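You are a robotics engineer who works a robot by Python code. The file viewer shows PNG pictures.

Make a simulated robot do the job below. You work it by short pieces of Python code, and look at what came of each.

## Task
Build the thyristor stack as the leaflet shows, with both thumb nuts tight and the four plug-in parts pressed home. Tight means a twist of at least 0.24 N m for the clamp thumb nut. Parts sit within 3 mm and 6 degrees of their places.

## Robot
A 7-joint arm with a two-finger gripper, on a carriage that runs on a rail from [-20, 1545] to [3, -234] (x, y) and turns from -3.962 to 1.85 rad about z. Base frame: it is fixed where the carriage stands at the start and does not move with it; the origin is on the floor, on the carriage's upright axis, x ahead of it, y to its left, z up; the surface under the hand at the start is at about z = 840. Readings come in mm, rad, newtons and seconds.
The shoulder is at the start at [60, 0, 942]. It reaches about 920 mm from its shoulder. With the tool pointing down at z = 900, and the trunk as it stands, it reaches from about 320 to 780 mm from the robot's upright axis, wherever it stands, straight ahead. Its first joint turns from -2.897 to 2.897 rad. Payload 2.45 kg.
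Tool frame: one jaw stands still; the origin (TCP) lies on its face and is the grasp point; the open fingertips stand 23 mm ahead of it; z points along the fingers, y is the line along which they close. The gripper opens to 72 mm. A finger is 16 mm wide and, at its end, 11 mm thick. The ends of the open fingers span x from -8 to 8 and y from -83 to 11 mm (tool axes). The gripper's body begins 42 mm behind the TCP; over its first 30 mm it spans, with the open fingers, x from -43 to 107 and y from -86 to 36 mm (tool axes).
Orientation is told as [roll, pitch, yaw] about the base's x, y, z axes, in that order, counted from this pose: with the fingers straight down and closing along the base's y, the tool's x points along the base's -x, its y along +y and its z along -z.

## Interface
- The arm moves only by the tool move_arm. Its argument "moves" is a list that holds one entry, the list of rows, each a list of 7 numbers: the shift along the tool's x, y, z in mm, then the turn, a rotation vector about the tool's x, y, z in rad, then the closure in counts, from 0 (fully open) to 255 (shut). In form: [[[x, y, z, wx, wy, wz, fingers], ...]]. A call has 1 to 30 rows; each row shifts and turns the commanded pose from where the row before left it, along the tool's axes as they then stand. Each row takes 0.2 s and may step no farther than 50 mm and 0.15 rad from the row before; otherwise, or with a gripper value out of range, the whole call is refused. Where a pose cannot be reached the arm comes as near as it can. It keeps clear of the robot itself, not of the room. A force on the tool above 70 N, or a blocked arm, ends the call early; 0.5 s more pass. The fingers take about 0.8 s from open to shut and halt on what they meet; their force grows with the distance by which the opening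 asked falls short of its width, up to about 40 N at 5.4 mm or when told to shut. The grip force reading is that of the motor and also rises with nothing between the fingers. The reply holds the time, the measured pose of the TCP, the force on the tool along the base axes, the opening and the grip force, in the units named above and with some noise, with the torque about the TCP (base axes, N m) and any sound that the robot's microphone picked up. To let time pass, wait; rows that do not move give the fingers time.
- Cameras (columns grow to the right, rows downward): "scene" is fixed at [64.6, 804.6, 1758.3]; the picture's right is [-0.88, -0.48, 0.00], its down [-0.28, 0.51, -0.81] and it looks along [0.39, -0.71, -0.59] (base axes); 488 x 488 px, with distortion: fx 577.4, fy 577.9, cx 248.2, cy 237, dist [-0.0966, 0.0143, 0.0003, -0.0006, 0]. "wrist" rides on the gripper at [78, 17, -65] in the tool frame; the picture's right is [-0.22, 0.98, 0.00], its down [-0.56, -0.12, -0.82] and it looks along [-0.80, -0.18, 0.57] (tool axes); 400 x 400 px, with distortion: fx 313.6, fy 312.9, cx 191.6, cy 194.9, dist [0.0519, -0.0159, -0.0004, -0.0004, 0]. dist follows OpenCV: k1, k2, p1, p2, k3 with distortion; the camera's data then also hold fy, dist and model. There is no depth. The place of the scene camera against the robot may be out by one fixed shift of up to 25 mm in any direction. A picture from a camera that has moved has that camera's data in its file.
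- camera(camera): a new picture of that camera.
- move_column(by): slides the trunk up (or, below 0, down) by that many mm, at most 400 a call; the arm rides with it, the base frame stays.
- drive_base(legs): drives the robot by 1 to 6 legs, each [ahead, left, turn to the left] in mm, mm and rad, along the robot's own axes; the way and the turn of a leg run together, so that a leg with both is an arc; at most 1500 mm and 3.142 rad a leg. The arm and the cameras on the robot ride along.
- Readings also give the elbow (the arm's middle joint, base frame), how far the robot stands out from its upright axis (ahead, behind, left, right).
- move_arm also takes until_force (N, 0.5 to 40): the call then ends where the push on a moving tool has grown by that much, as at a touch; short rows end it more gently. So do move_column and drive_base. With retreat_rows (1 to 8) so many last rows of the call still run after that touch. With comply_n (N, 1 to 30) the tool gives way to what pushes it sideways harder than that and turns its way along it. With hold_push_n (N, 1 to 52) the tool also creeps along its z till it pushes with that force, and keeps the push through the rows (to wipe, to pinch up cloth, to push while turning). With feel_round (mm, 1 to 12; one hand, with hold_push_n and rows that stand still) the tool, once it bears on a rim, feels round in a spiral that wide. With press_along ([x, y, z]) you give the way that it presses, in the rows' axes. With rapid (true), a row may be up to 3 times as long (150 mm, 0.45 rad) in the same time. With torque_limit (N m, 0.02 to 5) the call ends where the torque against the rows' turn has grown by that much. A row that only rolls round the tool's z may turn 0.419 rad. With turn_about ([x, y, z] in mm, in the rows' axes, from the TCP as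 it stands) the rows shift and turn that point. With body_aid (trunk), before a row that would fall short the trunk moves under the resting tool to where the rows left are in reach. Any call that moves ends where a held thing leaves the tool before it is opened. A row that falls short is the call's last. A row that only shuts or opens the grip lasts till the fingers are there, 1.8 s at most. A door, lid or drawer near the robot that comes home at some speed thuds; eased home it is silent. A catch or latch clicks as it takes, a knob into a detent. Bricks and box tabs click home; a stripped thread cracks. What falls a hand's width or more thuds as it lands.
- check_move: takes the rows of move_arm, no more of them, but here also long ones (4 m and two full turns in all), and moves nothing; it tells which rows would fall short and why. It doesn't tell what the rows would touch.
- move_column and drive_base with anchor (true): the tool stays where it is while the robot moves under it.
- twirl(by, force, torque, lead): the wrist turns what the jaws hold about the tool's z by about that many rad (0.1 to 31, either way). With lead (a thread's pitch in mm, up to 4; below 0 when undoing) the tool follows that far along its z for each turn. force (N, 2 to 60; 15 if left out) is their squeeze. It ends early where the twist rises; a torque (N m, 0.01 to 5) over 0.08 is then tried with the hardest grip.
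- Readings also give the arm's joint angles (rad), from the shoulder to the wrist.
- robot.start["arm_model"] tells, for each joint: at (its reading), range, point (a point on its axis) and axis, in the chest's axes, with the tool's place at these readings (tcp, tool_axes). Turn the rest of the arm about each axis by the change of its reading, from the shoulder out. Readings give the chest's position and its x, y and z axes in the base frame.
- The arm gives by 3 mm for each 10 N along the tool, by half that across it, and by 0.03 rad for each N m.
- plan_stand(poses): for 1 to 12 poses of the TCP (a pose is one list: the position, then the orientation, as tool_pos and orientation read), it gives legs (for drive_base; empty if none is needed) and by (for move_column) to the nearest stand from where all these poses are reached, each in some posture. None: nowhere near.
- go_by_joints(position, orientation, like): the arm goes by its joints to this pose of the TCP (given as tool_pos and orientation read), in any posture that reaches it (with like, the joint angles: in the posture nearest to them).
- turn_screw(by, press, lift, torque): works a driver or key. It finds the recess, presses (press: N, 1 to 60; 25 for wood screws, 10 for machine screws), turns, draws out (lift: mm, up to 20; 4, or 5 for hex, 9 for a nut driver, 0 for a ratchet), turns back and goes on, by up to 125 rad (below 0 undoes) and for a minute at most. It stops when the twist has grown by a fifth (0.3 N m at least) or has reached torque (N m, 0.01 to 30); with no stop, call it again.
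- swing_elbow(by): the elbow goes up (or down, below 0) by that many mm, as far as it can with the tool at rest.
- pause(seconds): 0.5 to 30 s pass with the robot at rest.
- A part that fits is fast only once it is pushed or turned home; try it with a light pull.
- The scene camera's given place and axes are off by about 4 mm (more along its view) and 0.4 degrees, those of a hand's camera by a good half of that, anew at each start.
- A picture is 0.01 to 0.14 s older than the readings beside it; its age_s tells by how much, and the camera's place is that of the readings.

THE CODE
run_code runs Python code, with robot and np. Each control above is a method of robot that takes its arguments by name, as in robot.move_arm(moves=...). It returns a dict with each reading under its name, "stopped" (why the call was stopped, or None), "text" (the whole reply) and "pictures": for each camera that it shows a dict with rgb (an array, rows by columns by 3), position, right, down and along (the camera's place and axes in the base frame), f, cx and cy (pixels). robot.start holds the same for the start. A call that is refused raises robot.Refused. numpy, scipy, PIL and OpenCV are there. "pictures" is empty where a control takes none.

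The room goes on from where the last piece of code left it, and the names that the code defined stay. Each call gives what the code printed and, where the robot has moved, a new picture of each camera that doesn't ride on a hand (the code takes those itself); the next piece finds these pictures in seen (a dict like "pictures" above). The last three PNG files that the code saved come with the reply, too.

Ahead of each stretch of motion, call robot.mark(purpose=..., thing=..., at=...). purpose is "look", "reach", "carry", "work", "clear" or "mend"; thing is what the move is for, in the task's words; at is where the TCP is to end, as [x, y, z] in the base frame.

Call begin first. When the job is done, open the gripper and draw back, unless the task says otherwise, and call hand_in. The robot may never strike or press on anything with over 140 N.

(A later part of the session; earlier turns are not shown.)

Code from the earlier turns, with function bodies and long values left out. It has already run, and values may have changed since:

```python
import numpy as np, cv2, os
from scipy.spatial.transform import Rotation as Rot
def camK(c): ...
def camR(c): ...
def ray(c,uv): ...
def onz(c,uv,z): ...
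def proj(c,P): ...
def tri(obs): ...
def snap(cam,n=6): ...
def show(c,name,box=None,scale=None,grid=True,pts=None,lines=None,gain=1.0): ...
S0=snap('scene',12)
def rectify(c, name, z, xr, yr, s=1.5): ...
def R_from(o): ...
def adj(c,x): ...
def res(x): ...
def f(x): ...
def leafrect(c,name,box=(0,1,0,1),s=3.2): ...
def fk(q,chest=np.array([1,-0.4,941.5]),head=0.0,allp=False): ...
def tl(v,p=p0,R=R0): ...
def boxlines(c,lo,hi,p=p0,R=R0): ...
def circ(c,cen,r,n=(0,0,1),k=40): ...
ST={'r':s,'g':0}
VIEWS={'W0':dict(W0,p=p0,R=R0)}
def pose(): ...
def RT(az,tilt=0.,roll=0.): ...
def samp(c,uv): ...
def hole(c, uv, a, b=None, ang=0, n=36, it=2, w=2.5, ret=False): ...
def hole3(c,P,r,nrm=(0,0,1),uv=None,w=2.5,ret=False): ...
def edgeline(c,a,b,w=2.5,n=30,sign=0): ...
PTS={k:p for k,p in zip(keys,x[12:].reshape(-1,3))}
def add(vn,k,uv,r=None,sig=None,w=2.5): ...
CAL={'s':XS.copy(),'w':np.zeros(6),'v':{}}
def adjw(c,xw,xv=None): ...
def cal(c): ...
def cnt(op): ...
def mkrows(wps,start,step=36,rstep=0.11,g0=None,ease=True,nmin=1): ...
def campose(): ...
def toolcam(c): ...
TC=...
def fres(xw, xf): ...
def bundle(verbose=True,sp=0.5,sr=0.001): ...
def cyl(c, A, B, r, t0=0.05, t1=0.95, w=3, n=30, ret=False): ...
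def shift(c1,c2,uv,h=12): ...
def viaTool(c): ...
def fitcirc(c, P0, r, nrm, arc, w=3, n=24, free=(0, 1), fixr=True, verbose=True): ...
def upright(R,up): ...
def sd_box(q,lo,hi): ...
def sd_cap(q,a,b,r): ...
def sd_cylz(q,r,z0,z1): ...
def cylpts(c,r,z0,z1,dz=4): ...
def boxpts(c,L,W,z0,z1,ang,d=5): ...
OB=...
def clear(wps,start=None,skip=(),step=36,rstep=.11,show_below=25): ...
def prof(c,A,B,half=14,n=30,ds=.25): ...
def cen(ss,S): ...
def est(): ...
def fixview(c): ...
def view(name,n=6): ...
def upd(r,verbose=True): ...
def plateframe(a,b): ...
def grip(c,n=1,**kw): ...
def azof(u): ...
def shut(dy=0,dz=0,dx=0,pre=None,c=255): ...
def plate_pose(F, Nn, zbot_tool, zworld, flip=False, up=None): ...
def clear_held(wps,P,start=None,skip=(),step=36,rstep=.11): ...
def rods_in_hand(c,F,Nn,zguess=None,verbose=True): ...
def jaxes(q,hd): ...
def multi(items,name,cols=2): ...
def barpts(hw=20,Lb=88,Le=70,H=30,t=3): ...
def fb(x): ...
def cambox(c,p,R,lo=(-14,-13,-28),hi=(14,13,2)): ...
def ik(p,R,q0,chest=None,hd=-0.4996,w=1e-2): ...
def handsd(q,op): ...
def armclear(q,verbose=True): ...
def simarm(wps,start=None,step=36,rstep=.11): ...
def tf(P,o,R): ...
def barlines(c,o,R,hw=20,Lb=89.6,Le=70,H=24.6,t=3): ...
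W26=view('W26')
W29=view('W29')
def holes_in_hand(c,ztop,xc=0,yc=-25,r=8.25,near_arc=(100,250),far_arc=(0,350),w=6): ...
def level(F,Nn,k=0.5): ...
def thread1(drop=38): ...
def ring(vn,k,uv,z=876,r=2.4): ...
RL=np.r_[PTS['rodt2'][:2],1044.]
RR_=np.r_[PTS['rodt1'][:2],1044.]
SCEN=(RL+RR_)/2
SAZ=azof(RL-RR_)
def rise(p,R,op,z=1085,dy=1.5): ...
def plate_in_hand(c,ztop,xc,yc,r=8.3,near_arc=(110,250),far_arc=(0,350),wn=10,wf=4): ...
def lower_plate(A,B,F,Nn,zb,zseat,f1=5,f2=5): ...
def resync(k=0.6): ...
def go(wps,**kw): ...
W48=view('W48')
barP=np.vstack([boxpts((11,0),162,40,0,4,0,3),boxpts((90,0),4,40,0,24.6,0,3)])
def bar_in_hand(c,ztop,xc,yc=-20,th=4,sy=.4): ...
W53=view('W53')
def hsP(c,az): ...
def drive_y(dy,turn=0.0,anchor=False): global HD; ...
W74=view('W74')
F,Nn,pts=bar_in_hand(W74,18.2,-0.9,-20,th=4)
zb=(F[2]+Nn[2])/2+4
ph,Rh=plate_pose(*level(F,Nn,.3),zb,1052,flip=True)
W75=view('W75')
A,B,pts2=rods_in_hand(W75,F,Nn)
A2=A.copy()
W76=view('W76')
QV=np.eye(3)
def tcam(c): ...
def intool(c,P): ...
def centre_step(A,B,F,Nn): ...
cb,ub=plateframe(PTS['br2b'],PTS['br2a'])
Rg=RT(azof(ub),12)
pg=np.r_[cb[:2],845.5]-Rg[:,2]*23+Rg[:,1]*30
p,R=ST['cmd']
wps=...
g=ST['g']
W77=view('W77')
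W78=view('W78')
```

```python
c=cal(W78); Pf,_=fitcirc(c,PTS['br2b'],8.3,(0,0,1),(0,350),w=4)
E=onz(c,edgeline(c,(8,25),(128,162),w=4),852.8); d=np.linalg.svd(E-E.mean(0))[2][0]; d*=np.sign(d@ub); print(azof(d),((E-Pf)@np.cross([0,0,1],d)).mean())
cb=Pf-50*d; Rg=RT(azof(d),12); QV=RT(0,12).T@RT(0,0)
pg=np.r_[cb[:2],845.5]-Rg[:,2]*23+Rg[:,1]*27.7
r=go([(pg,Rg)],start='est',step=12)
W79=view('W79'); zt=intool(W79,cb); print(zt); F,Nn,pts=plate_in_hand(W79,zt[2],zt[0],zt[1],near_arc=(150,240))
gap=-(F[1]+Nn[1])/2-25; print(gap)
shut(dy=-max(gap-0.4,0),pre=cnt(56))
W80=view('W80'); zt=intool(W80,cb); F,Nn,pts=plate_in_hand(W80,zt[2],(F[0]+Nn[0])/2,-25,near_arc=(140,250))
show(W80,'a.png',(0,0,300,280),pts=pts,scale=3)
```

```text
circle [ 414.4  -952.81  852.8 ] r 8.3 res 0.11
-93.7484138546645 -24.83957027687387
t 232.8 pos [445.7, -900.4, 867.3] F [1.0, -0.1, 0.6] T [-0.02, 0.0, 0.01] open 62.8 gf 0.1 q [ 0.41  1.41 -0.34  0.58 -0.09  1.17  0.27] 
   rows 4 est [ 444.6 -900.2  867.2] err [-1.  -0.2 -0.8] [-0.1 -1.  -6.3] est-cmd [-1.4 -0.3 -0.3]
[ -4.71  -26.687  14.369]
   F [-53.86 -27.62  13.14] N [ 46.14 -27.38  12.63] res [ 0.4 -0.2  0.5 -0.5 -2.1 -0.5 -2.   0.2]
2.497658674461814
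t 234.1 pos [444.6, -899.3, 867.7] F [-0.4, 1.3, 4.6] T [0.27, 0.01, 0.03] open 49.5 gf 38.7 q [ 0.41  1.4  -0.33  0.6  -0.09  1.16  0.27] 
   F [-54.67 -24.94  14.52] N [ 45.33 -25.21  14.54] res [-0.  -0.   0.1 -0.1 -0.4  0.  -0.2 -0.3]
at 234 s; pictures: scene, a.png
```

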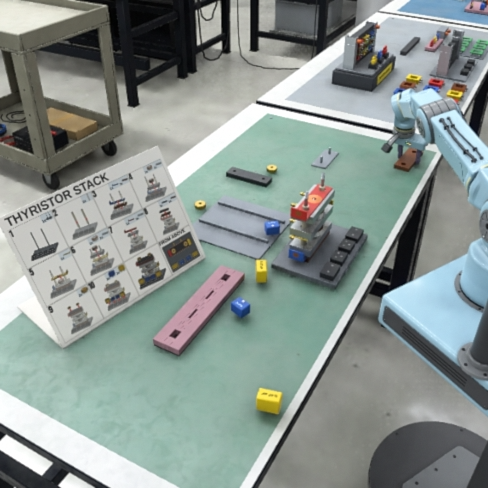

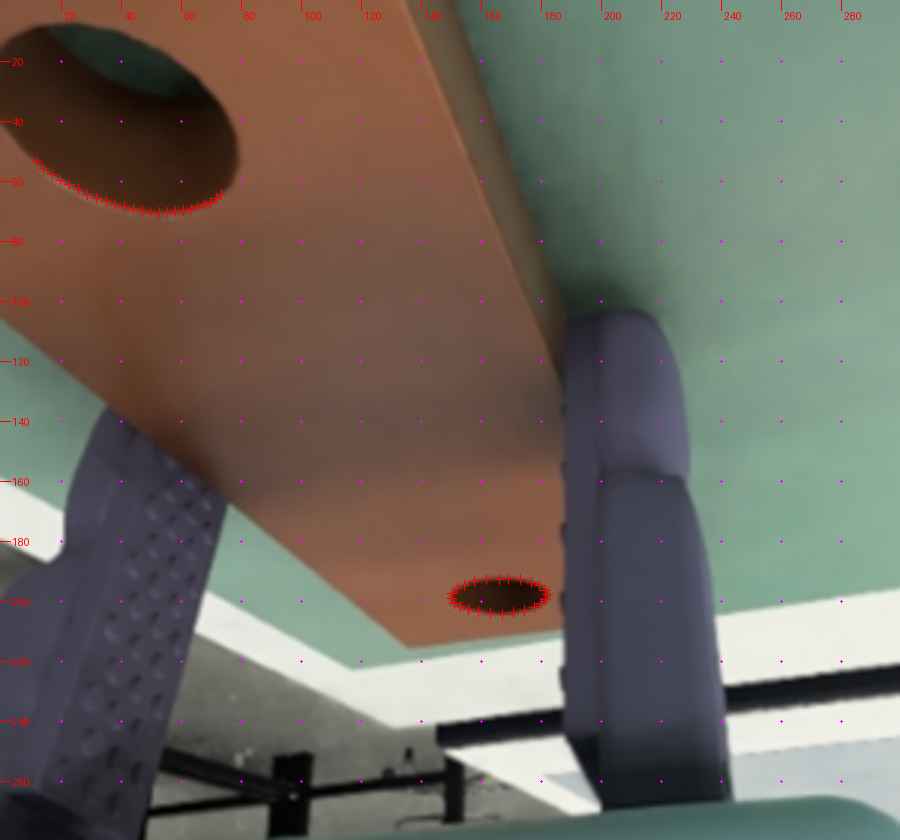

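```python
del OB['br2']
zb=(F[2]+Nn[2])/2+12.3
ph,Rv=plate_pose(*level(F,Nn,0.3),zb,1052,flip=True); Rh=Rv@QV.T; print(ph,azof(-Rv[:,0]))
HELD=boxpts((-4.7,-25),140,50,zb-12.3,zb,0)@QV.T
p,R=ST['cmd']
wps=[(p+[-2,12,55],R),((490,-620,1070),Rh),(ph+[-6,-90,36],Rh),(ph+[0,-3,16],Rh),(ph,Rh)]
clear_held(wps,HELD); clear(wps+[(ph-[0,0,55],Rh)]); simarm(wps)
robot.mark(purpose='carry',thing='upper brown insulating block',at=list(ph-[0,0,55]))
go(wps)
r=thread1(39)
W81=view('W81'); A,B,pts=rods_in_hand(W81,F,Nn); show(W81,'a.png',(0,0,260,280),pts=pts,scale=3)
print(shift(W80,W81,(75,60),10),shift(W80,W81,(150,198),5))
```

```text
[ 529.037 -303.865 1078.829] -89.58822872811785
  held clearances {'rodL': (8.0, 21), 'rodR': (8.0, 21)} rows 21
  clearances [((2.9, 23), ('stack', 'mov')), ((5.8, 23), ('stack', 'fix')), ((21.6, 23), ('rodL', 'body'))] rows 23
   sim q [-0.83  0.5  -0.46  1.88 -0.24  0.93  1.23] err 0.0 min arm clear 174
   arm clear {'upper': 357, 'hub': 413, 'root': 336, 'fore': 174} elbow [ 271. -203. 1447.]
t 239.3 pos [528.5, -302.2, 1076.0] F [-0.1, 0.4, -1.5] T [0.02, -0.03, 0.0] open 49.5 gf 38.8 q [-0.84  0.5  -0.47  1.88 -0.22  0.92  1.23] 
   rows 21 est [ 528.7 -302.4 1076.2] err [-0.4  1.5 -2.6] [0.4 2.  1.8] est-cmd [-0.4  1.5 -2.6]
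t 241.3 pos [528.9, -302.1, 1038.8] F [0.5, -0.2, -1.4] T [0.03, -0.06, 0.0] open 49.5 gf 38.8 q [-0.82  0.56 -0.45  1.92 -0.17  0.81  1.26] 
   rows 6 est [ 529.3 -302.2 1038.5] err [0.4 1.  0. ] [ 0.2  1.4 -0.4] est-cmd [0.4 1.  0. ]
   circle [-49.15 -23.85  -5.38] r 2.85 res 0.22
   circle [ 45.13 -25.88  -5.38] r 2.95 res 0.19
   dz [2.55] rods [-57.51 -26.32  -2.83] [ 42.36 -28.47  -2.83] minus holes: far [-2.84 -1.39] near [-2.96 -3.26]
[-0.231  1.174] [-0.114  0.1  ]
at 241 s; pictures: scene, a.png
```

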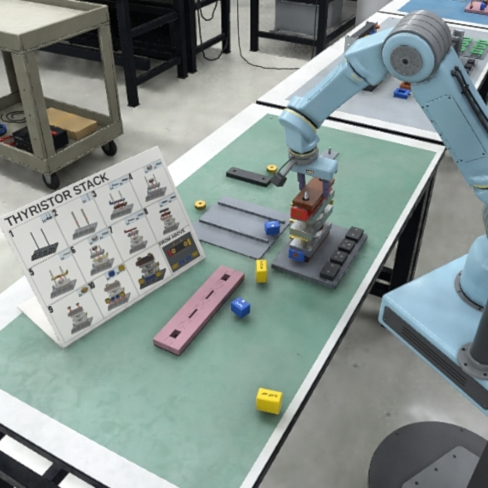

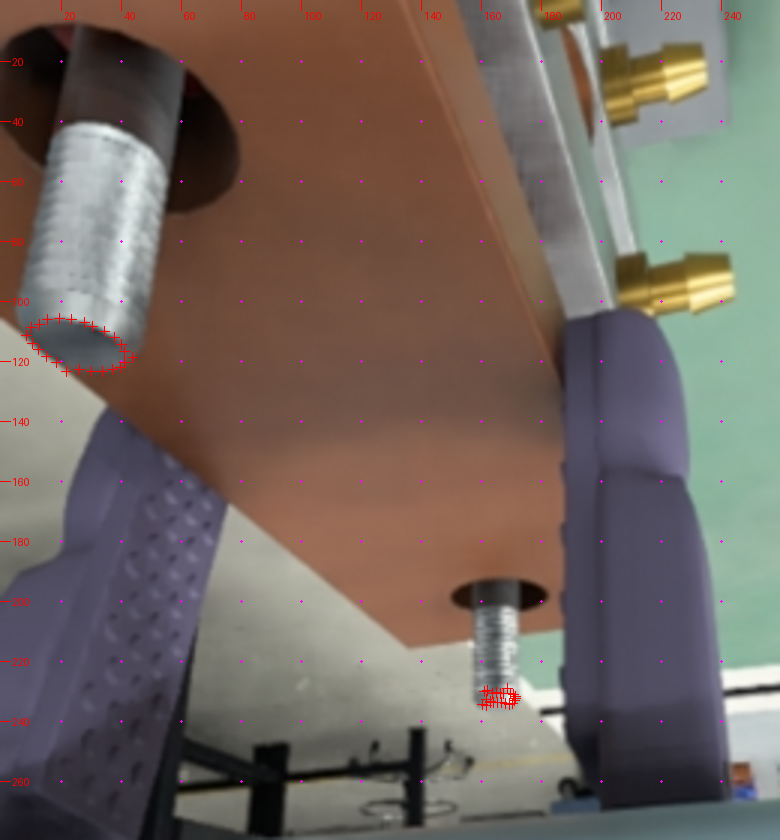

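```python
A=F+[-0.3,-0.5,0]; B=Nn+[-0.3,-0.7,0]
p,R=centre_step(A,B,F,Nn)
r=go([(p+[0,0,-2],R),(p+[0,0,-22],R)],step=4,until_force=4)
print('underside z',est()[0][2]-zb)
W82=view('W82'); show(W82,'a.png',(0,0,260,280),scale=3)
bundle(['bk1','bk2','nut'],sp=.6)
c=cal(W48); ck,uk=plateframe(PTS['bk2'],PTS['bk1']); vk=np.cross([0,0,1],uk); print(ck,azof(uk))
for vn,uv in [('W48',(280.5,98.3)),('W48',(268,201)),('W1',(283.8,232)),('W1',(304,230.3)),('W1',(307.5,191))]:
    P=onz(cal(vn),uv,ck[2]); print(((P-ck)@uk).round(1),((P-ck)@vk).round(1))
```

```text
corr [-0.3 -0.6  0. ] yaw mrad -2.0
t 243.1 pos [528.6, -303.0, 1025.4] F [-0.3, -0.2, 0.7] T [-0.04, -0.03, 0.0] open 49.5 gf 39.0 q [-0.82  0.58 -0.45  1.94 -0.15  0.76  1.27] STOP stopped in row 6: the force on the tool changed by as much as was asked; the commanded pose now lies on the row's line, as far along as the tool got
   rows 7 est [ 528.3 -303.1 1025.4] err [-0.2 -0.2  8.9] [-3.9  0.3 -0. ] est-cmd [-0.2 -0.2  0. ]
underside z 998.5723698132907
cost 23.6 n 385 scene [  5.188 -10.214 -14.197] [5.011 3.346 7.782] 
wrist [-0.118  0.125 -2.134] [-6.007  0.698  1.392] sd [0.381 0.498 0.381] [1.276 1.152 1.13 ] fing [ -0.002  -0.152  -0.095   7.715   0.879 -30.832]
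  W0 [ 0.28 -0.15  0.18] [ 0.15 -0.39  0.08]
  W1 [-0.14 -0.05  0.1 ] [-0.35  0.15 -0.11]
  W10 [0.07 0.02 0.48] [-0.13 -0.07  0.01]
  W12 [-0.15  0.12 -0.54] [0.07 0.17 0.02]
  W18 [ 0.19 -0.09  0.05] [-0.01 -0.05 -0.08]
  W2 [-0.03 -0.14 -0.53] [ 0.41  0.18 -0.03]
  W20 [0.06 0.41 0.63] [ 1.18 -0.03 -0.16]
  W21 [ 0.    0.12 -0.09] [-0.08  0.01  0.07]
  W23 [ 0.48  0.05 -0.03] [ 0.15 -0.11 -0.06]
  W24 [-0.69 -0.02  0.17] [0.19 0.16 0.43]
  W3 [-0.26 -0.03 -0.07] [-0.05  0.05 -0.13]
  W31 [ 0.01  0.05 -0.13] [0.15 0.04 0.03]
  W37 [-0.18 -0.23 -0.43] [-0.62 -0.04 -0.05]
  W48 [0.08 0.09 0.3 ] [-0.04 -0.07  0.04]
  W57 [ 0.16 -0.29 -0.25] [-0.18 -0.02 -0.1 ]
  W6 [0.12 0.15 0.22] [ 0.   -0.08  0.05]
  nut [ 775.5 -620.9  856.3] [1.3 0.7 1. ]
  bk1 [ 766.5 -547.6  855.6] [0.9 0.6 0.8]
  bk2 [ 866.5 -546.4  855.6] [0.9 0.7 0.8]
[ 816.532 -547.003  855.613] 0.7128111309646936
-70.3 19.3
67.7 19.5
67.4 -19.2
69.1 19.9
-72.5 18.7
at 243 s; pictures: scene, a.png
```

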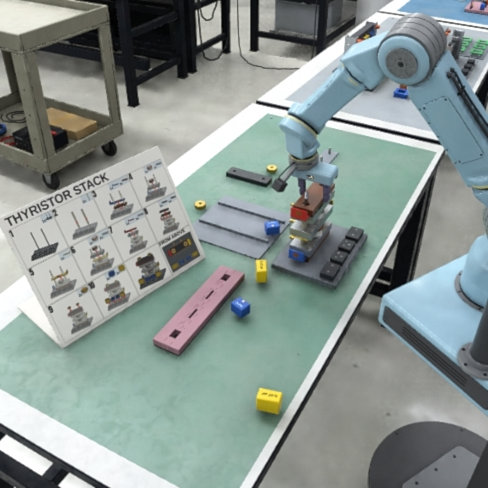

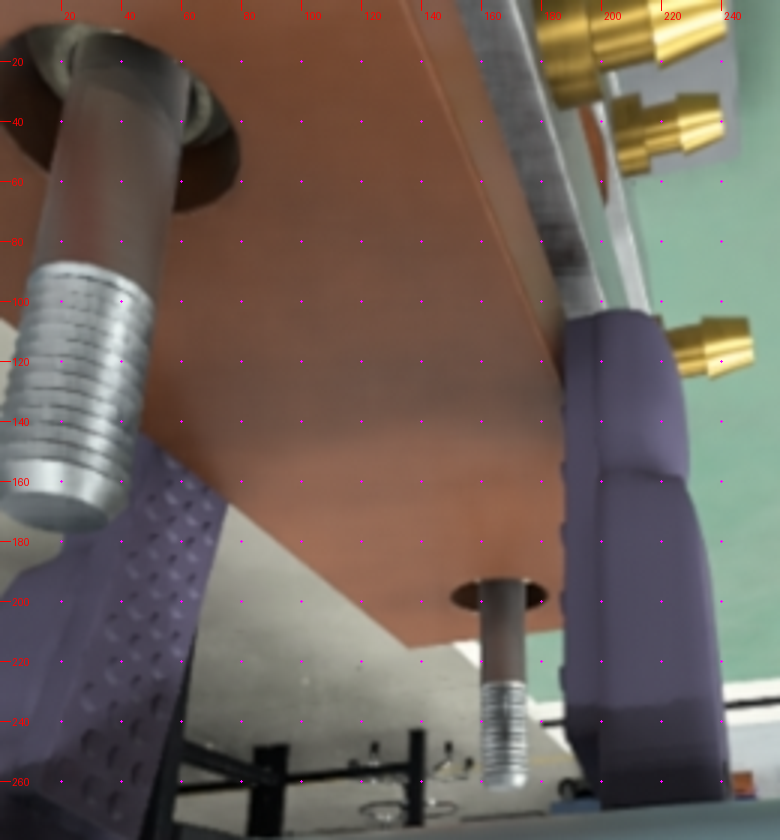

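```python
OB['stack']=np.vstack([OB['stack'],boxpts(SCEN,140,50,997.5,1010,SAZ)])
OB['black']=boxpts(ck,140,40,840,855.6,azof(uk))
Rg=RT(azof(uk),32); QV=RT(0,32).T@RT(0,0)
pg=np.r_[ck[:2],847]+uk*4-Rg[:,2]*23+Rg[:,1]*24
p,R=ST['cmd']
wps=[(p+R[:,1]*2+[0,0,8],R,cnt(58)),(np.r_[(p+R[:,1]*2)[:2],1090],R,cnt(58)),((620,-410,1085),RT(-50,20),cnt(54)),(pg+[-45,10,95],RT(-6,31),cnt(54)),(pg+[-10,0,28],Rg,cnt(54))]
g=ST['g'];ST['g']=cnt(58); clear(wps+[(pg,Rg)],start=(p,R),rstep=.135); simarm(wps+[(pg,Rg)],rstep=.135); go(wps+[(pg,Rg)],dry=True,rstep=.135); ST['g']=g
robot.mark(purpose='clear',thing='upper brown insulating block',at=list(wps[1][0]))
grip(cnt(58))
robot.mark(purpose='reach',thing='black clamp bar',at=list(pg))
go(wps,rstep=.135)
W83=view('W83'); c=cal(W83)
Rk=Rot.from_euler('z',azof(uk),degrees=True).as_matrix()
show(W83,'a.png',(0,0,300,220),lines=boxlines(c,(-70,-20,-15.6),(70,20,0),ck,Rk)+[circ(c,PTS[k],4.7) for k in ('bk1','bk2')],scale=4,gain=1.4)
```

```text
clearances [((-0.1, 0.25), ('stack', 'fix')), ((4.0, 17), ('black', 'fix')), ((7.5, 0.5), ('stack', 'mov')), ((9.9, 16.5), ('black', 'mov')), ((19.8, 4.75), ('rodR', 'mov')), ((23.5, 17), ('nut1', 'mov'))] rows 17
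   sim q [-0.    1.41  0.39  0.69 -0.37  0.66 -0.57] err 0.0 min arm clear 86
   arm clear {'upper': 95, 'hub': 86, 'root': 86, 'fore': 102} elbow [ 418. -441. 1137.]
17 every row is in reach
t 243.7 pos [529.0, -302.7, 1025.3] F [-0.28, -0.06, 0.29] T [-0.01, -0.02, 0.0] open 57.9 gf 0.1 q [-0.82  0.58 -0.45  1.93 -0.15  0.76  1.27] 
t 247.6 pos [798.6, -524.8, 893.3] F [-0.5, -0.2, 0.1] T [-0.01, 0.03, -0.04] open 53.9 gf 0.0 q [ 0.02  1.31  0.38  0.83 -0.35  0.6  -0.54] 
   rows 17 est [ 798.2 -524.6  893.6] err [ 0.1 -1.5 -0.9] [-7.  -2.9  2.3] est-cmd [ 0.1 -1.5 -0.9]
at 248 s; pictures: scene, a.png
```

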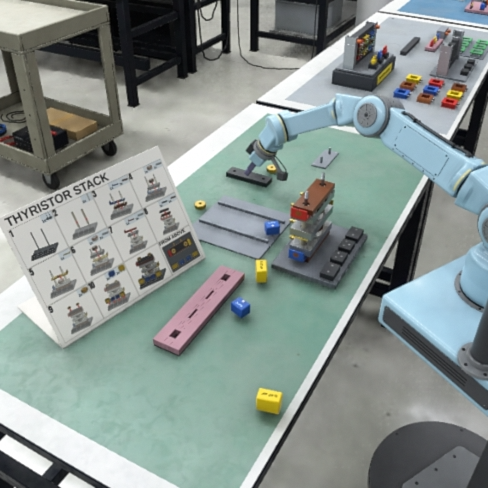

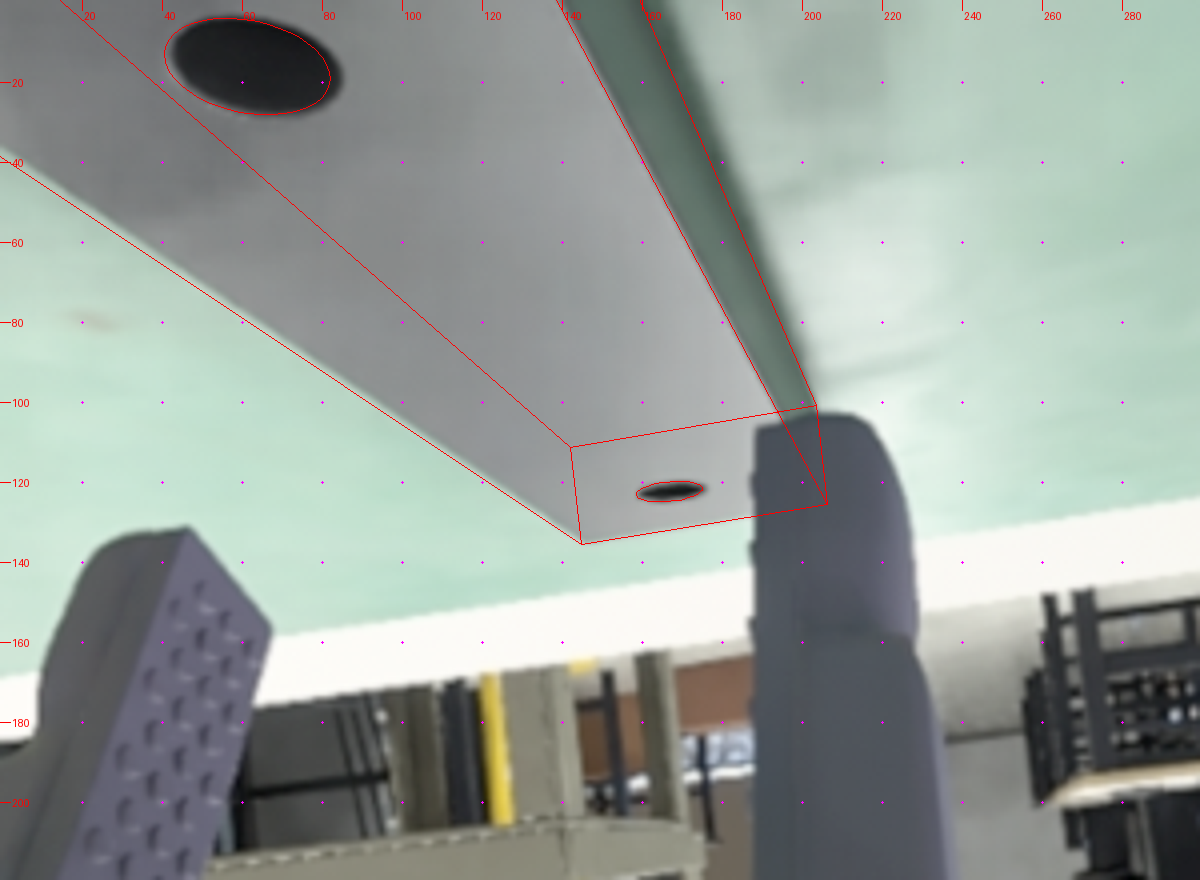

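```python
add('W83','bk1',(63.5,16),4.7); add('W83','bk2',(167.3,122),4.7)
ck2=ck+[0,0.6,0]
pg=np.r_[ck2[:2],846.5]+uk*3-Rg[:,2]*23+Rg[:,1]*22.5
r=go([(pg+[-3,0,14],Rg),(pg,Rg)],start='est',step=10,until_force=5)
W84=view('W84'); zt=intool(W84,ck2); print(zt); F,Nn,pts=plate_in_hand(W84,zt[2],zt[0],zt[1],r=4.7,near_arc=(0,350),wn=6,wf=2)
gap=-(F[1]+Nn[1])/2-20; print(gap)
shut(dy=-max(gap-0.4,0),pre=cnt(46))
W85=view('W85')
p,R=ST['cmd']
robot.mark(purpose='carry',thing='black clamp bar',at=[524,-300,1036])
go([(p+[-10,3,45],R)],step=20)
W86=view('W86')
zt=intool(W85,ck2); xc=(F[0]+Nn[0])/2
for cc in (W85,W86): F,Nn,pts=plate_in_hand(cc,zt[2],xc,-20,r=4.7,near_arc=(0,350),wn=6,wf=2)
show(W86,'a.png',(0,40,260,200),pts=pts,scale=4,gain=1.4)
```

```text
W83 bk1 [64.37 16.79] d [0.9 0.8] r 4.72
W83 bk2 [167.56 122.48] d [0.3 0.5] r 4.74
t 249.2 pos [807.4, -523.3, 866.8] F [0.1, -0.3, -0.2] T [0.0, -0.02, 0.0] open 53.9 gf 0.0 q [ 0.    1.4   0.38  0.71 -0.35  0.64 -0.57] 
   rows 4 est [ 807.3 -523.4  867.1] err [0.2 0.6 1.1] [2.1 1.  1.4] est-cmd [ 0.3 -0.2  0.7]
[ -8.966 -23.172  11.46 ]
   F [-58.76 -23.27  11.01] N [ 41.24 -23.11  11.5 ] res [ 0.  -0.1 -0.   0.1 -0.3  0.5 -0.   0.2]
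3.19143258516403
t 250.3 pos [807.9, -526.6, 867.1] F [0.5, -0.4, 0.2] T [-0.04, -0.06, -0.03] open 39.5 gf 39.2 q [ 0.    1.41  0.38  0.69 -0.35  0.66 -0.58] 
t 251.6 pos [798.9, -523.0, 909.1] F [0.1, 0.2, -7.3] T [0.14, 0.07, -0.02] open 39.5 gf 39.4 q [ 0.02  1.29  0.38  0.83 -0.34  0.64 -0.55] 
   rows 4 est [ 798.6 -522.9  909.9] err [ 1.4  0.2 -1.9] [1.9 1.7 1.9] est-cmd [ 1.4  0.2 -1.9]
   F [-58.16 -19.95  10.62] N [ 41.84 -20.02  11.02] res [-0.  -0.1  0.   0.1 -0.2  0.4  0.  -0.1]
   F [-58.21 -19.89  10.69] N [ 41.79 -20.02  11.12] res [-0.1 -0.1  0.   0.1 -0.1  0.4  0.1 -0.1]
at 252 s; pictures: scene, a.png
```

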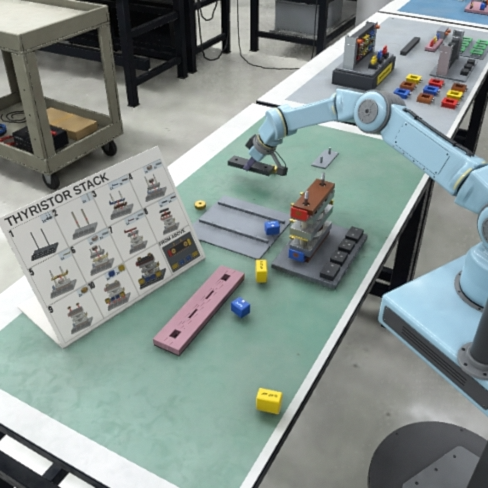

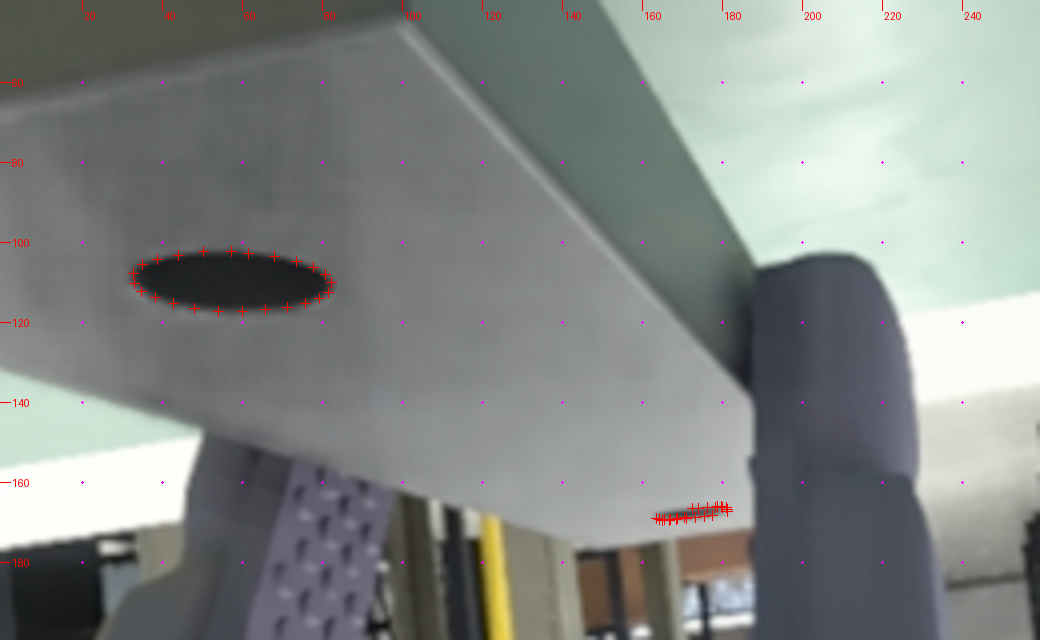

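```python
Q32=QV.copy(); Q12=RT(0,12).T@RT(0,0)
def w_(vn,P,Q=np.eye(3)):
    p,R=toolcam(VIEWS[vn]); return p+R@Q@np.array(P)
mR=np.array([w_('W21',(48.42,-25.48,-3.02)),w_('W35',(46.17,-20.21,-6.84)),w_('W40',(50.09,-28.09,-2.52)),w_('W54',(43.88,-20.25,-7.48)),w_('W60',(51.54,-26.17,-3.1)),w_('W70',(50.1,-28.46,-2.36))])
mL=np.array([w_('W21',(-51.65,-25.65,-2.56)),w_('W35',(-53.86,-21.24,-6.65)),w_('W40',(-49.73,-28.48,-2.14)),w_('W54',(-56.55,-20.33,-7.11)),w_('W60',(-47.69,-27.15,-3.03)),w_('W70',(-48.95,-28.8,-2.4))])
print(mR.mean(0),mR.std(0),mL.mean(0),mL.std(0)); print(w_('W75',(49.71,-21.56,-9.71)),w_('W81',(45.13,-25.88,-5.38),Q12)); print(RL,RR_)
```

```text
[ 504.566 -358.209 1044.002] [0.361 0.249 0.004] [ 503.551 -258.44  1044.001] [0.322 0.609 0.004]
[ 503.742 -257.34  1044.002] [ 503.114 -257.213 1044.004]
[ 503.501 -258.721 1044.   ] [ 504.492 -358.716 1044.   ]
at 252 s; pictures: none, as the robot has not moved
```

```python
del OB['black']
RL=np.array([503.5,-257.6,1044.]); RR_=np.array([504.5,-357.6,1044.])
zb=(F[2]+Nn[2])/2+15.6
ph,Rv=plate_pose(*level(F,Nn,0.5),zb,1050,flip=True); Rh=Rv@QV.T; print(ph,azof(-Rv[:,0]))
HELD=boxpts((-8.2,-20),140,40,zb-15.6,zb,0)@QV.T
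wps=[((720,-480,1020),RT(-20,32)),((620,-380,1112),RT(-58,32)),(ph+[22,-10,30],RT(-84,32)),(ph+[2,-1,14],Rh),(ph,Rh)]
clear_held(wps,HELD,rstep=.13); clear(wps+[(ph-[0,0,40],Rh)],rstep=.13); simarm(wps,rstep=.13)
go(wps,rstep=.13)
W87=view('W87'); F,Nn,pts=plate_in_hand(W87,10.9,-8.2,-20,r=4.7,near_arc=(0,350),wn=6,wf=2)
print('rods in hand',intool(W87,RR_)-F,intool(W87,RL)-Nn)
S10=snap('scene',12); cs=cal(S10); p,R=toolcam(W87)
multi([(W87,(0,0,400,290),2),(S10,(285,150,345,215),9,{'pts':proj(cs,[p+R@QV@F,p+R@QV@Nn,RL]),'gain':1.5})],'a.png')
```

```text
[ 523.882 -299.242 1076.523] -89.49824358828108
  held clearances {'rodL': (6.2, 15), 'rodR': (6.0, 15)} rows 15
  clearances [((3.1, 16), ('stack', 'fix')), ((3.1, 16), ('stack', 'mov')), ((18.2, 16), ('rodL', 'body')), ((19.9, 16), ('rodL', 'mov'))] rows 16
   sim q [-1.27  0.68 -0.93  1.91 -0.27  0.88  1.34] err 0.0 min arm clear 140
   arm clear {'upper': 353, 'hub': 407, 'root': 325, 'fore': 155} elbow [ 272.  -92. 1407.]
t 255.0 pos [524.8, -300.2, 1077.1] F [0.1, 0.4, -6.0] T [0.06, -0.14, -0.01] open 39.5 gf 39.3 q [-1.26  0.66 -0.9   1.92 -0.3   0.87  1.37] 
   rows 15 est [ 524.4 -300.1 1077.4] err [ 0.5 -0.9  0.8] [ 0.2 -7.7 -0.1] est-cmd [ 0.5 -0.9  0.8]
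   F [-57.82 -20.2   10.92] N [ 42.18 -19.82  11.11] res [ 0.1 -0.  -0.1  0.1  0.2  0.2 -0.   0.4]
rods in hand [ 0.405 -0.454 22.123] [ 0.411 -0.957 22.202]
at 255 s; pictures: scene, a.png
```

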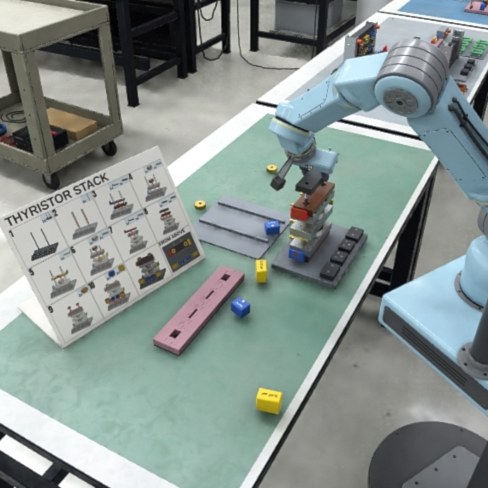

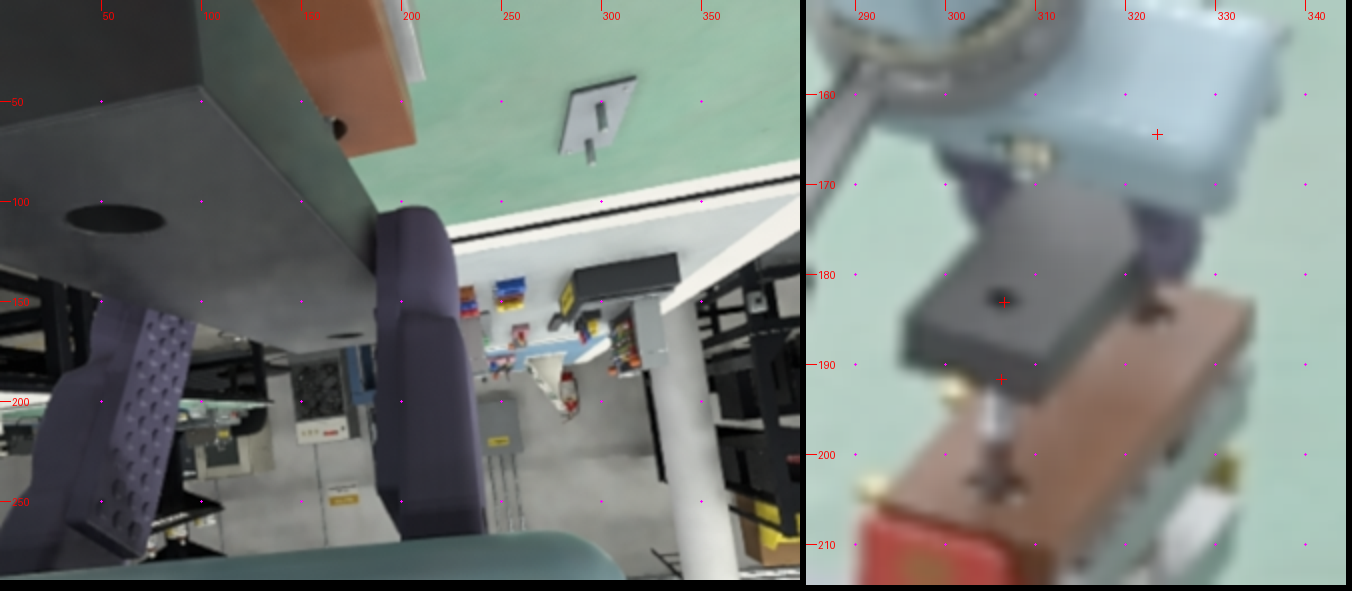

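```python
A=intool(W87,RR_);B=intool(W87,RL)
p,R=centre_step(A,B,F,Nn); 
R2=Rot.from_rotvec([0,0.005,0]).as_matrix()@R; m=QV@[-8,-20,26]; p=p+R@m-R2@m
r=go([(p+[0,0,-3],R2),(p+[0,0,-18],R2)],step=3,until_force=3)
print('underside z',est()[0][2]-zb)
W88=view('W88'); show(W88,'a.png',(0,40,260,200),scale=4,gain=1.4)
```

```text
corr [ 0.41 -0.71  0.  ] yaw mrad -5.0
t 256.5 pos [523.3, -299.4, 1070.5] F [0.0, -0.3, -5.9] T [0.01, -0.12, -0.03] open 39.5 gf 38.9 q [-1.25  0.68 -0.89  1.92 -0.3   0.87  1.37] STOP stopped in row 5: the force on the tool changed by as much as was asked; the commanded pose now lies on the row's line, as far along as the tool got
   rows 8 est [ 523.6 -299.  1070.7] err [ 0.1  0.1 11.9] [ 0.4  4.  -4.8] est-cmd [0.1 0.1 0. ]
underside z 1044.2089146854355
at 257 s; pictures: scene, a.png
```

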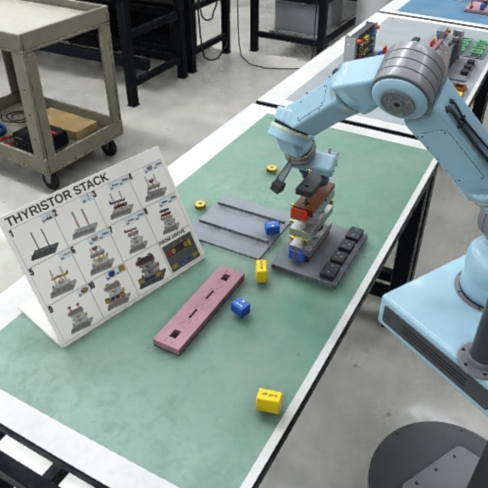

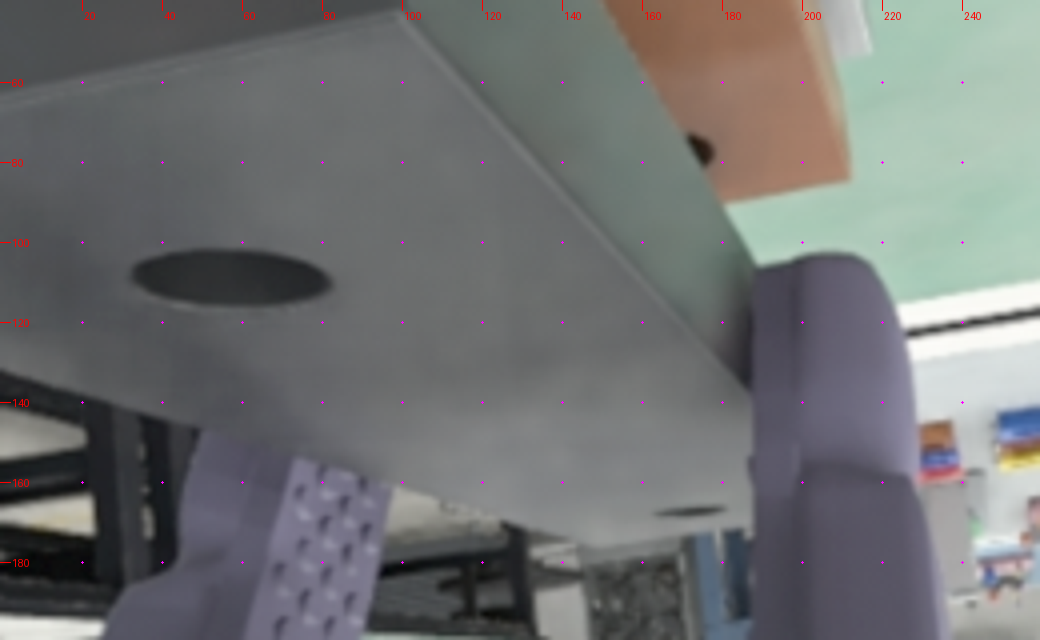

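```python
F,Nn,pts=plate_in_hand(W88,10.9,-8.2,-20,r=4.7,near_arc=(0,350),wn=6,wf=2)
print('rods in hand',intool(W88,RR_)-F,intool(W88,RL)-Nn)
S11=snap('scene',30); cs=cal(S11); p,R=toolcam(W88); Nw=p+R@QV@Nn; Fw=p+R@QV@F; print(Nw,Fw)
u=hole3(cs,Nw,4.7,w=1.5); print('hole px',u,'pred',proj(cs,Nw),'->',onz(cs,u,Nw[2]))
g=S11['rgb'].astype(float).mean(2); u0,v0=np.round(proj(cs,Nw)).astype(int); G=g[v0-3:v0+4,u0-4:u0+5]; w=np.clip(np.median(G)-G-3,0,None); print('blob',(w.sum(0)@np.arange(u0-4,u0+5))/w.sum(),(w.sum(1)@np.arange(v0-3,v0+4))/w.sum())
for nm,SS,A_,B_ in [('rodL S0',S0,RL-[0,0,150],RL-[0,0,50]),('rodL now',S11,RL-[0,0,30],RL-[0,0,20]),('rodR S0',S0,RR_-[0,0,150],RR_-[0,0,30])]:
    ss,S,N=prof(cal(SS),A_,B_,half=9); gg=S.mean(1); w=np.clip((gg[:8].mean()+gg[-8:].mean())/2-gg-5,0,None); print(nm,N,'dark centre',round((w*ss).sum()/w.sum(),2))
print('hole lateral',(onz(cs,u,Nw[2])-RL)@N)
m=(Nw+Fw)/2; e=(Nw-Fw)/100; Rk=np.c_[e,np.cross([0,0,1],e),[0,0,1]]
multi([(S11,(288,160,338,210),12,{'lines':boxlines(cs,(-70,-20,-15.6),(70,20,0),m,Rk),'pts':proj(cs,[Nw,Fw]),'gain':1.7}),(S11,(288,160,338,210),12,{'gain':1.7})],'a.png')
```

```text
F [-58.12 -19.85  10.77] N [ 41.88 -19.98  11.23] res [-0.1 -0.  -0.   0.1  0.1  0.5  0.2 -0.1]
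rods in hand [-0.359  0.338 15.826] [-0.354  0.371 15.739]
[ 503.207 -257.307 1059.742] [ 504.241 -357.302 1059.829]
hole px [306.412 185.701] pred [306.64  185.863] -> [ 503.956 -257.702 1059.742]
blob 306.1777456647399 185.57225433526014
rodL S0 [ 0.925  0.381 -0.   ] dark centre -0.44
rodL now [ 0.925  0.381 -0.   ] dark centre -2.41
rodR S0 [ 0.936  0.353 -0.   ] dark centre 0.04
hole lateral 0.3909648030658473
at 257 s; pictures: a.png
```

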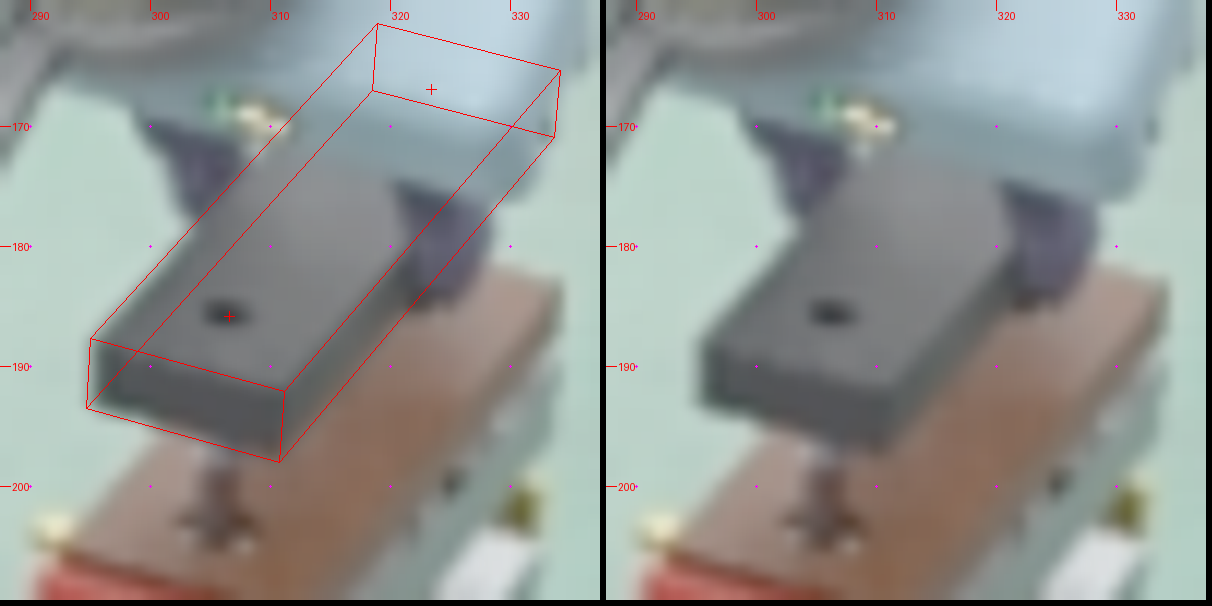

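```python
robot.mark(purpose='work',thing='black clamp bar onto the rods',at=[524,-299,1036])
dn=est()[1].T@np.array([0,0,-1.])
r=robot.move_arm(moves=[[[0,0,0,0,0,0,255]]*3],hold_push_n=8,feel_round=2.5,press_along=[float(v) for v in dn])
upd(r); print(r['text'][-600:]); ST['cmd']=est()
print('underside z',est()[0][2]-zb, est()[0])
W89=view('W89'); show(W89,'a.png',(0,40,260,220),scale=4,gain=1.4)
F2,N2,pts=plate_in_hand(W89,10.9,-8.2,-20,r=4.7,near_arc=(0,350),wn=6,wf=2)
```

```text
t 265.4 pos [524.7, -299.1, 1037.4] F [0.45, -1.75, -1.53] T [-0.05, -0.09, 0.03] open 39.5 gf 39.6 q [-1.22  0.74 -0.86  1.94 -0.25  0.78  1.4 ] STOP stopped in row 3: it sank and bears again, or is held from two sides; the commanded pose is now the measured one
   extra {'the tool went since the first touch': [1.5, -0.7, -0.1]}
grasp_force: 39.6
joint angles: [-1.218, 0.737, -0.855, 1.939, -0.246, 0.785, 1.396]
elbow: [294.1, -88.6, 1388.3]
joints allow a turn about the tool's z of: [3.665, -5.061]
the tool went since the first touch: [1.5, -0.7, -0.1]
trunk travel left (down, up): [-590.0, 0.0]
robot x, y, heading: [2.9, -234.1, -0.495]
stands out: [514.0, 1077.0, 1793.0, 245.0]
chest position: [1.3, -232.3, 1106.5]
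chest axes: [[0.8786, -0.4776, 0.0001], [0.4776, 0.8786, 0.0002], [-0.0002, -0.0001, 1.0]]
stopped in row 3: it sank and bears again, or is held from two sides; the commanded pose is now the measured one
underside z 1011.0256559766154 [ 524.715 -299.178 1037.531]
   F [-58.35 -19.83  10.57] N [ 41.64 -20.29  10.29] res [-0.  -0.   0.1 -0.2 -0.7 -0.3 -0.1 -0.5]
at 265 s; pictures: scene, a.png
```

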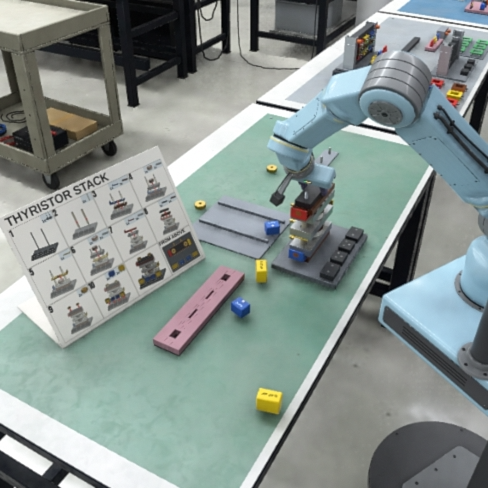

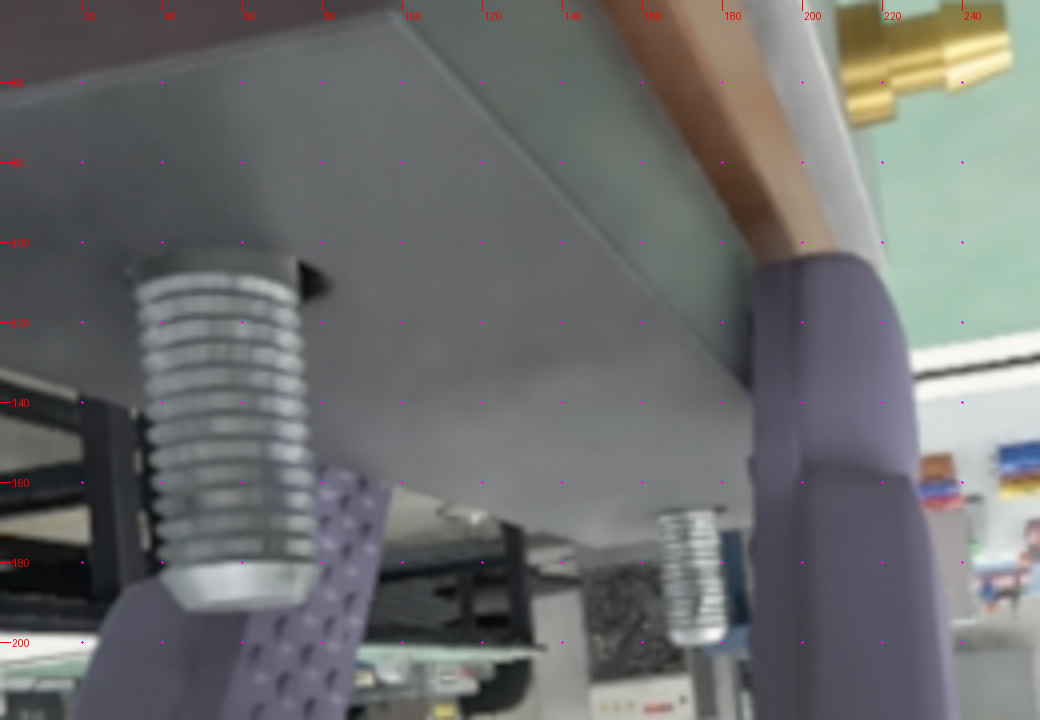

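```python
OB['stack']=np.vstack([OB['stack'],boxpts(SCEN,140,40,1011,1026.6,SAZ)])
n1=PTS['nut'].copy(); n2=np.array([863,-339,856.3])
S12=snap('scene',10)
def nutl(c,n): return [circ(c,np.r_[n[:2],z],r) for z,r in [(n[2],16),(n[2]-10,16),(840,9),(n[2],3.5)]]
multi([(W53,(155,225,205,275),10,{'lines':nutl(cal(W53),n1)}),(W29,(215,105,255,140),12,{'lines':nutl(cal(W29),n1),'gain':1.4}),(W26,(255,0,400,100),4,{'lines':nutl(cal(W26),n2)}),(W74,(10,150,60,200),9,{'lines':nutl(cal(W74),n2)}),(S12,(190,192,212,214),16,{'lines':nutl(cal(S12),n2)}),(S12,(260,157,282,179),16,{'lines':nutl(cal(S12),n1)})],'a.png')
```

```text
at 265 s; pictures: a.png
```

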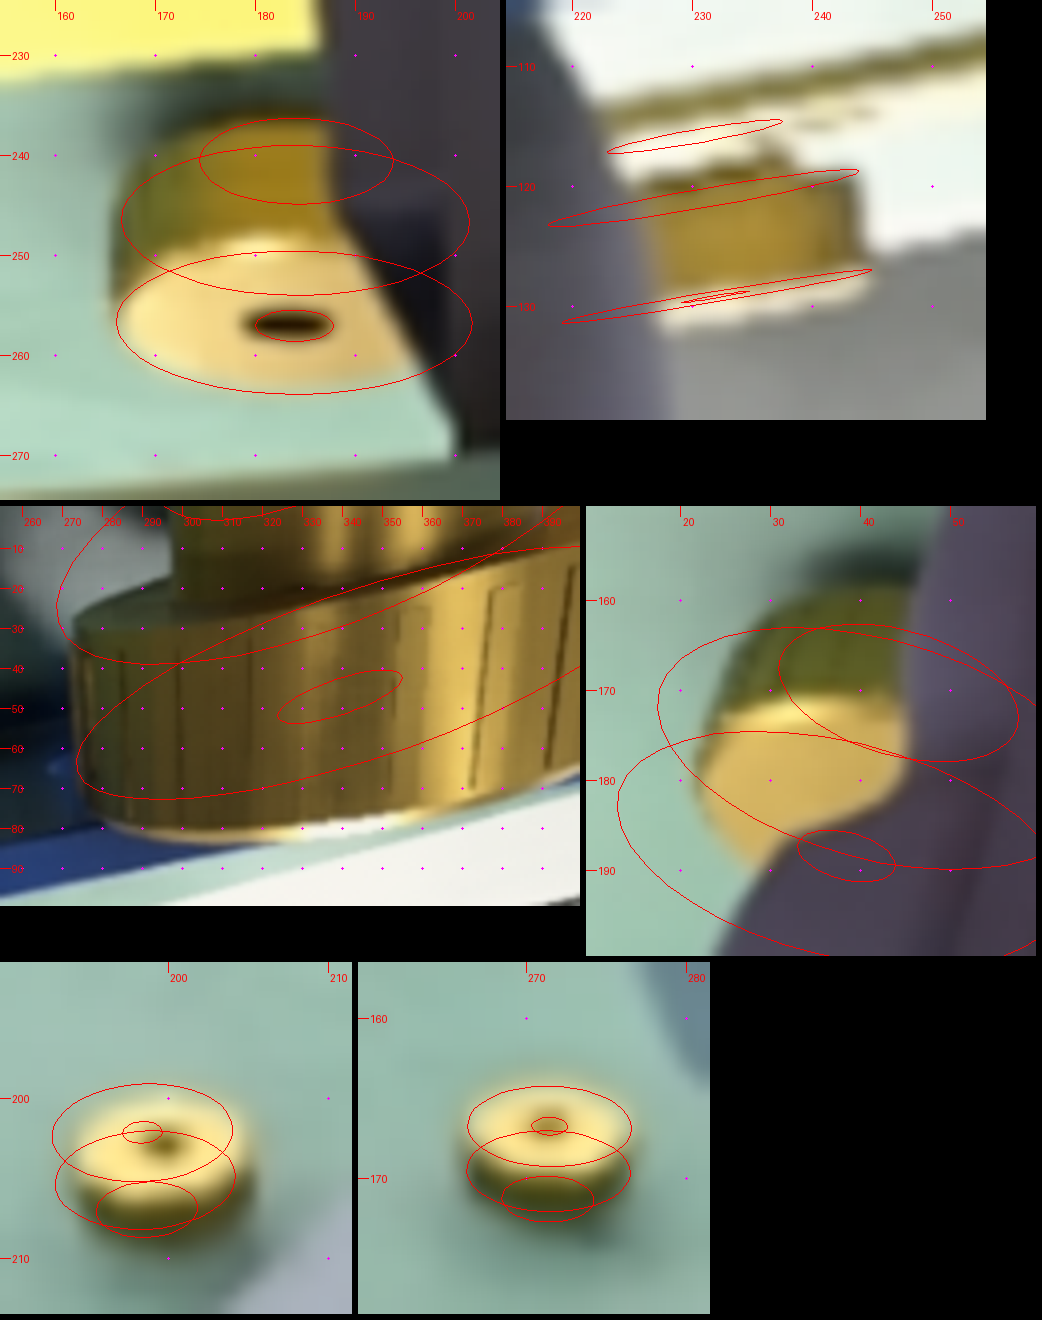

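```python
n2=onz(cal(S12),(199.7,202.9),856.0); print(n2); OB['nut2']=cylpts(n2,16,844,856); OB['nut1']=cylpts(n1,16,844,856)
Rg=RT(-27,32); NG=np.array([0,-16,18.5])
pg=np.r_[n1[:2],850]-Rg@(NG+[0,-4,0])
p,R=ST['cmd']
wps=[(p+R[:,1]*2+[0,0,8],R,cnt(48)),(np.r_[(p+R[:,1]*2)[:2],1092],R,cnt(48)),((610,-440,1075),RT(-58,32),cnt(46)),(pg+[-35,18,85],Rg,cnt(44)),(pg+[-8,4,25],Rg,cnt(44)),(pg,Rg,cnt(44))]
g=ST['g'];ST['g']=cnt(48); clear(wps,start=(p,R),rstep=.135); simarm(wps,rstep=.135); go(wps,dry=True,rstep=.135); ST['g']=g
robot.mark(purpose='clear',thing='black clamp bar',at=list(wps[1][0]))
grip(cnt(48))
robot.mark(purpose='reach',thing='thumb nut 1',at=list(pg))
go(wps,rstep=.135)
W90=view('W90'); c=cal(W90); show(W90,'a.png',(60,60,240,200),lines=nutl(c,n1)+[circ(c,np.r_[n1[:2],844],16)],scale=6)
```

```text
[ 857.931 -337.897  856.   ]
  clearances [((1.1, 0.25), ('stack', 'fix')), ((4.0, 16.5), ('nut1', 'fix')), ((6.1, 0.75), ('stack', 'mov')), ((8.1, 17), ('nut1', 'mov')), ((20.4, 4.25), ('rodR', 'mov')), ((23.8, 0.25), ('rodL', 'body'))] rows 17
   sim q [-0.03  1.35  0.09  0.77 -0.34  0.54  0.02] err 0.0 min arm clear 92
   arm clear {'upper': 108, 'hub': 92, 'root': 98, 'fore': 112} elbow [ 417. -439. 1156.]
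17 every row is in reach
t 266.4 pos [524.8, -299.4, 1037.9] F [-0.55, 0.6, -1.8] T [0.03, 0.06, -0.02] open 47.5 gf 0.0 q [-1.22  0.74 -0.86  1.94 -0.24  0.78  1.4 ] 
t 270.2 pos [775.3, -598.7, 863.9] F [0.6, -0.1, 0.8] T [0.02, -0.03, 0.03] open 44.5 gf 0.1 q [-0.04  1.35  0.07  0.78 -0.32  0.53  0.02] 
   rows 17 est [ 775.6 -599.5  864.5] err [-0.2 -0.8 -1.2] [-3.7  3.4 -5. ] est-cmd [-0.2 -0.8 -1.2]
at 270 s; pictures: scene, a.png
```

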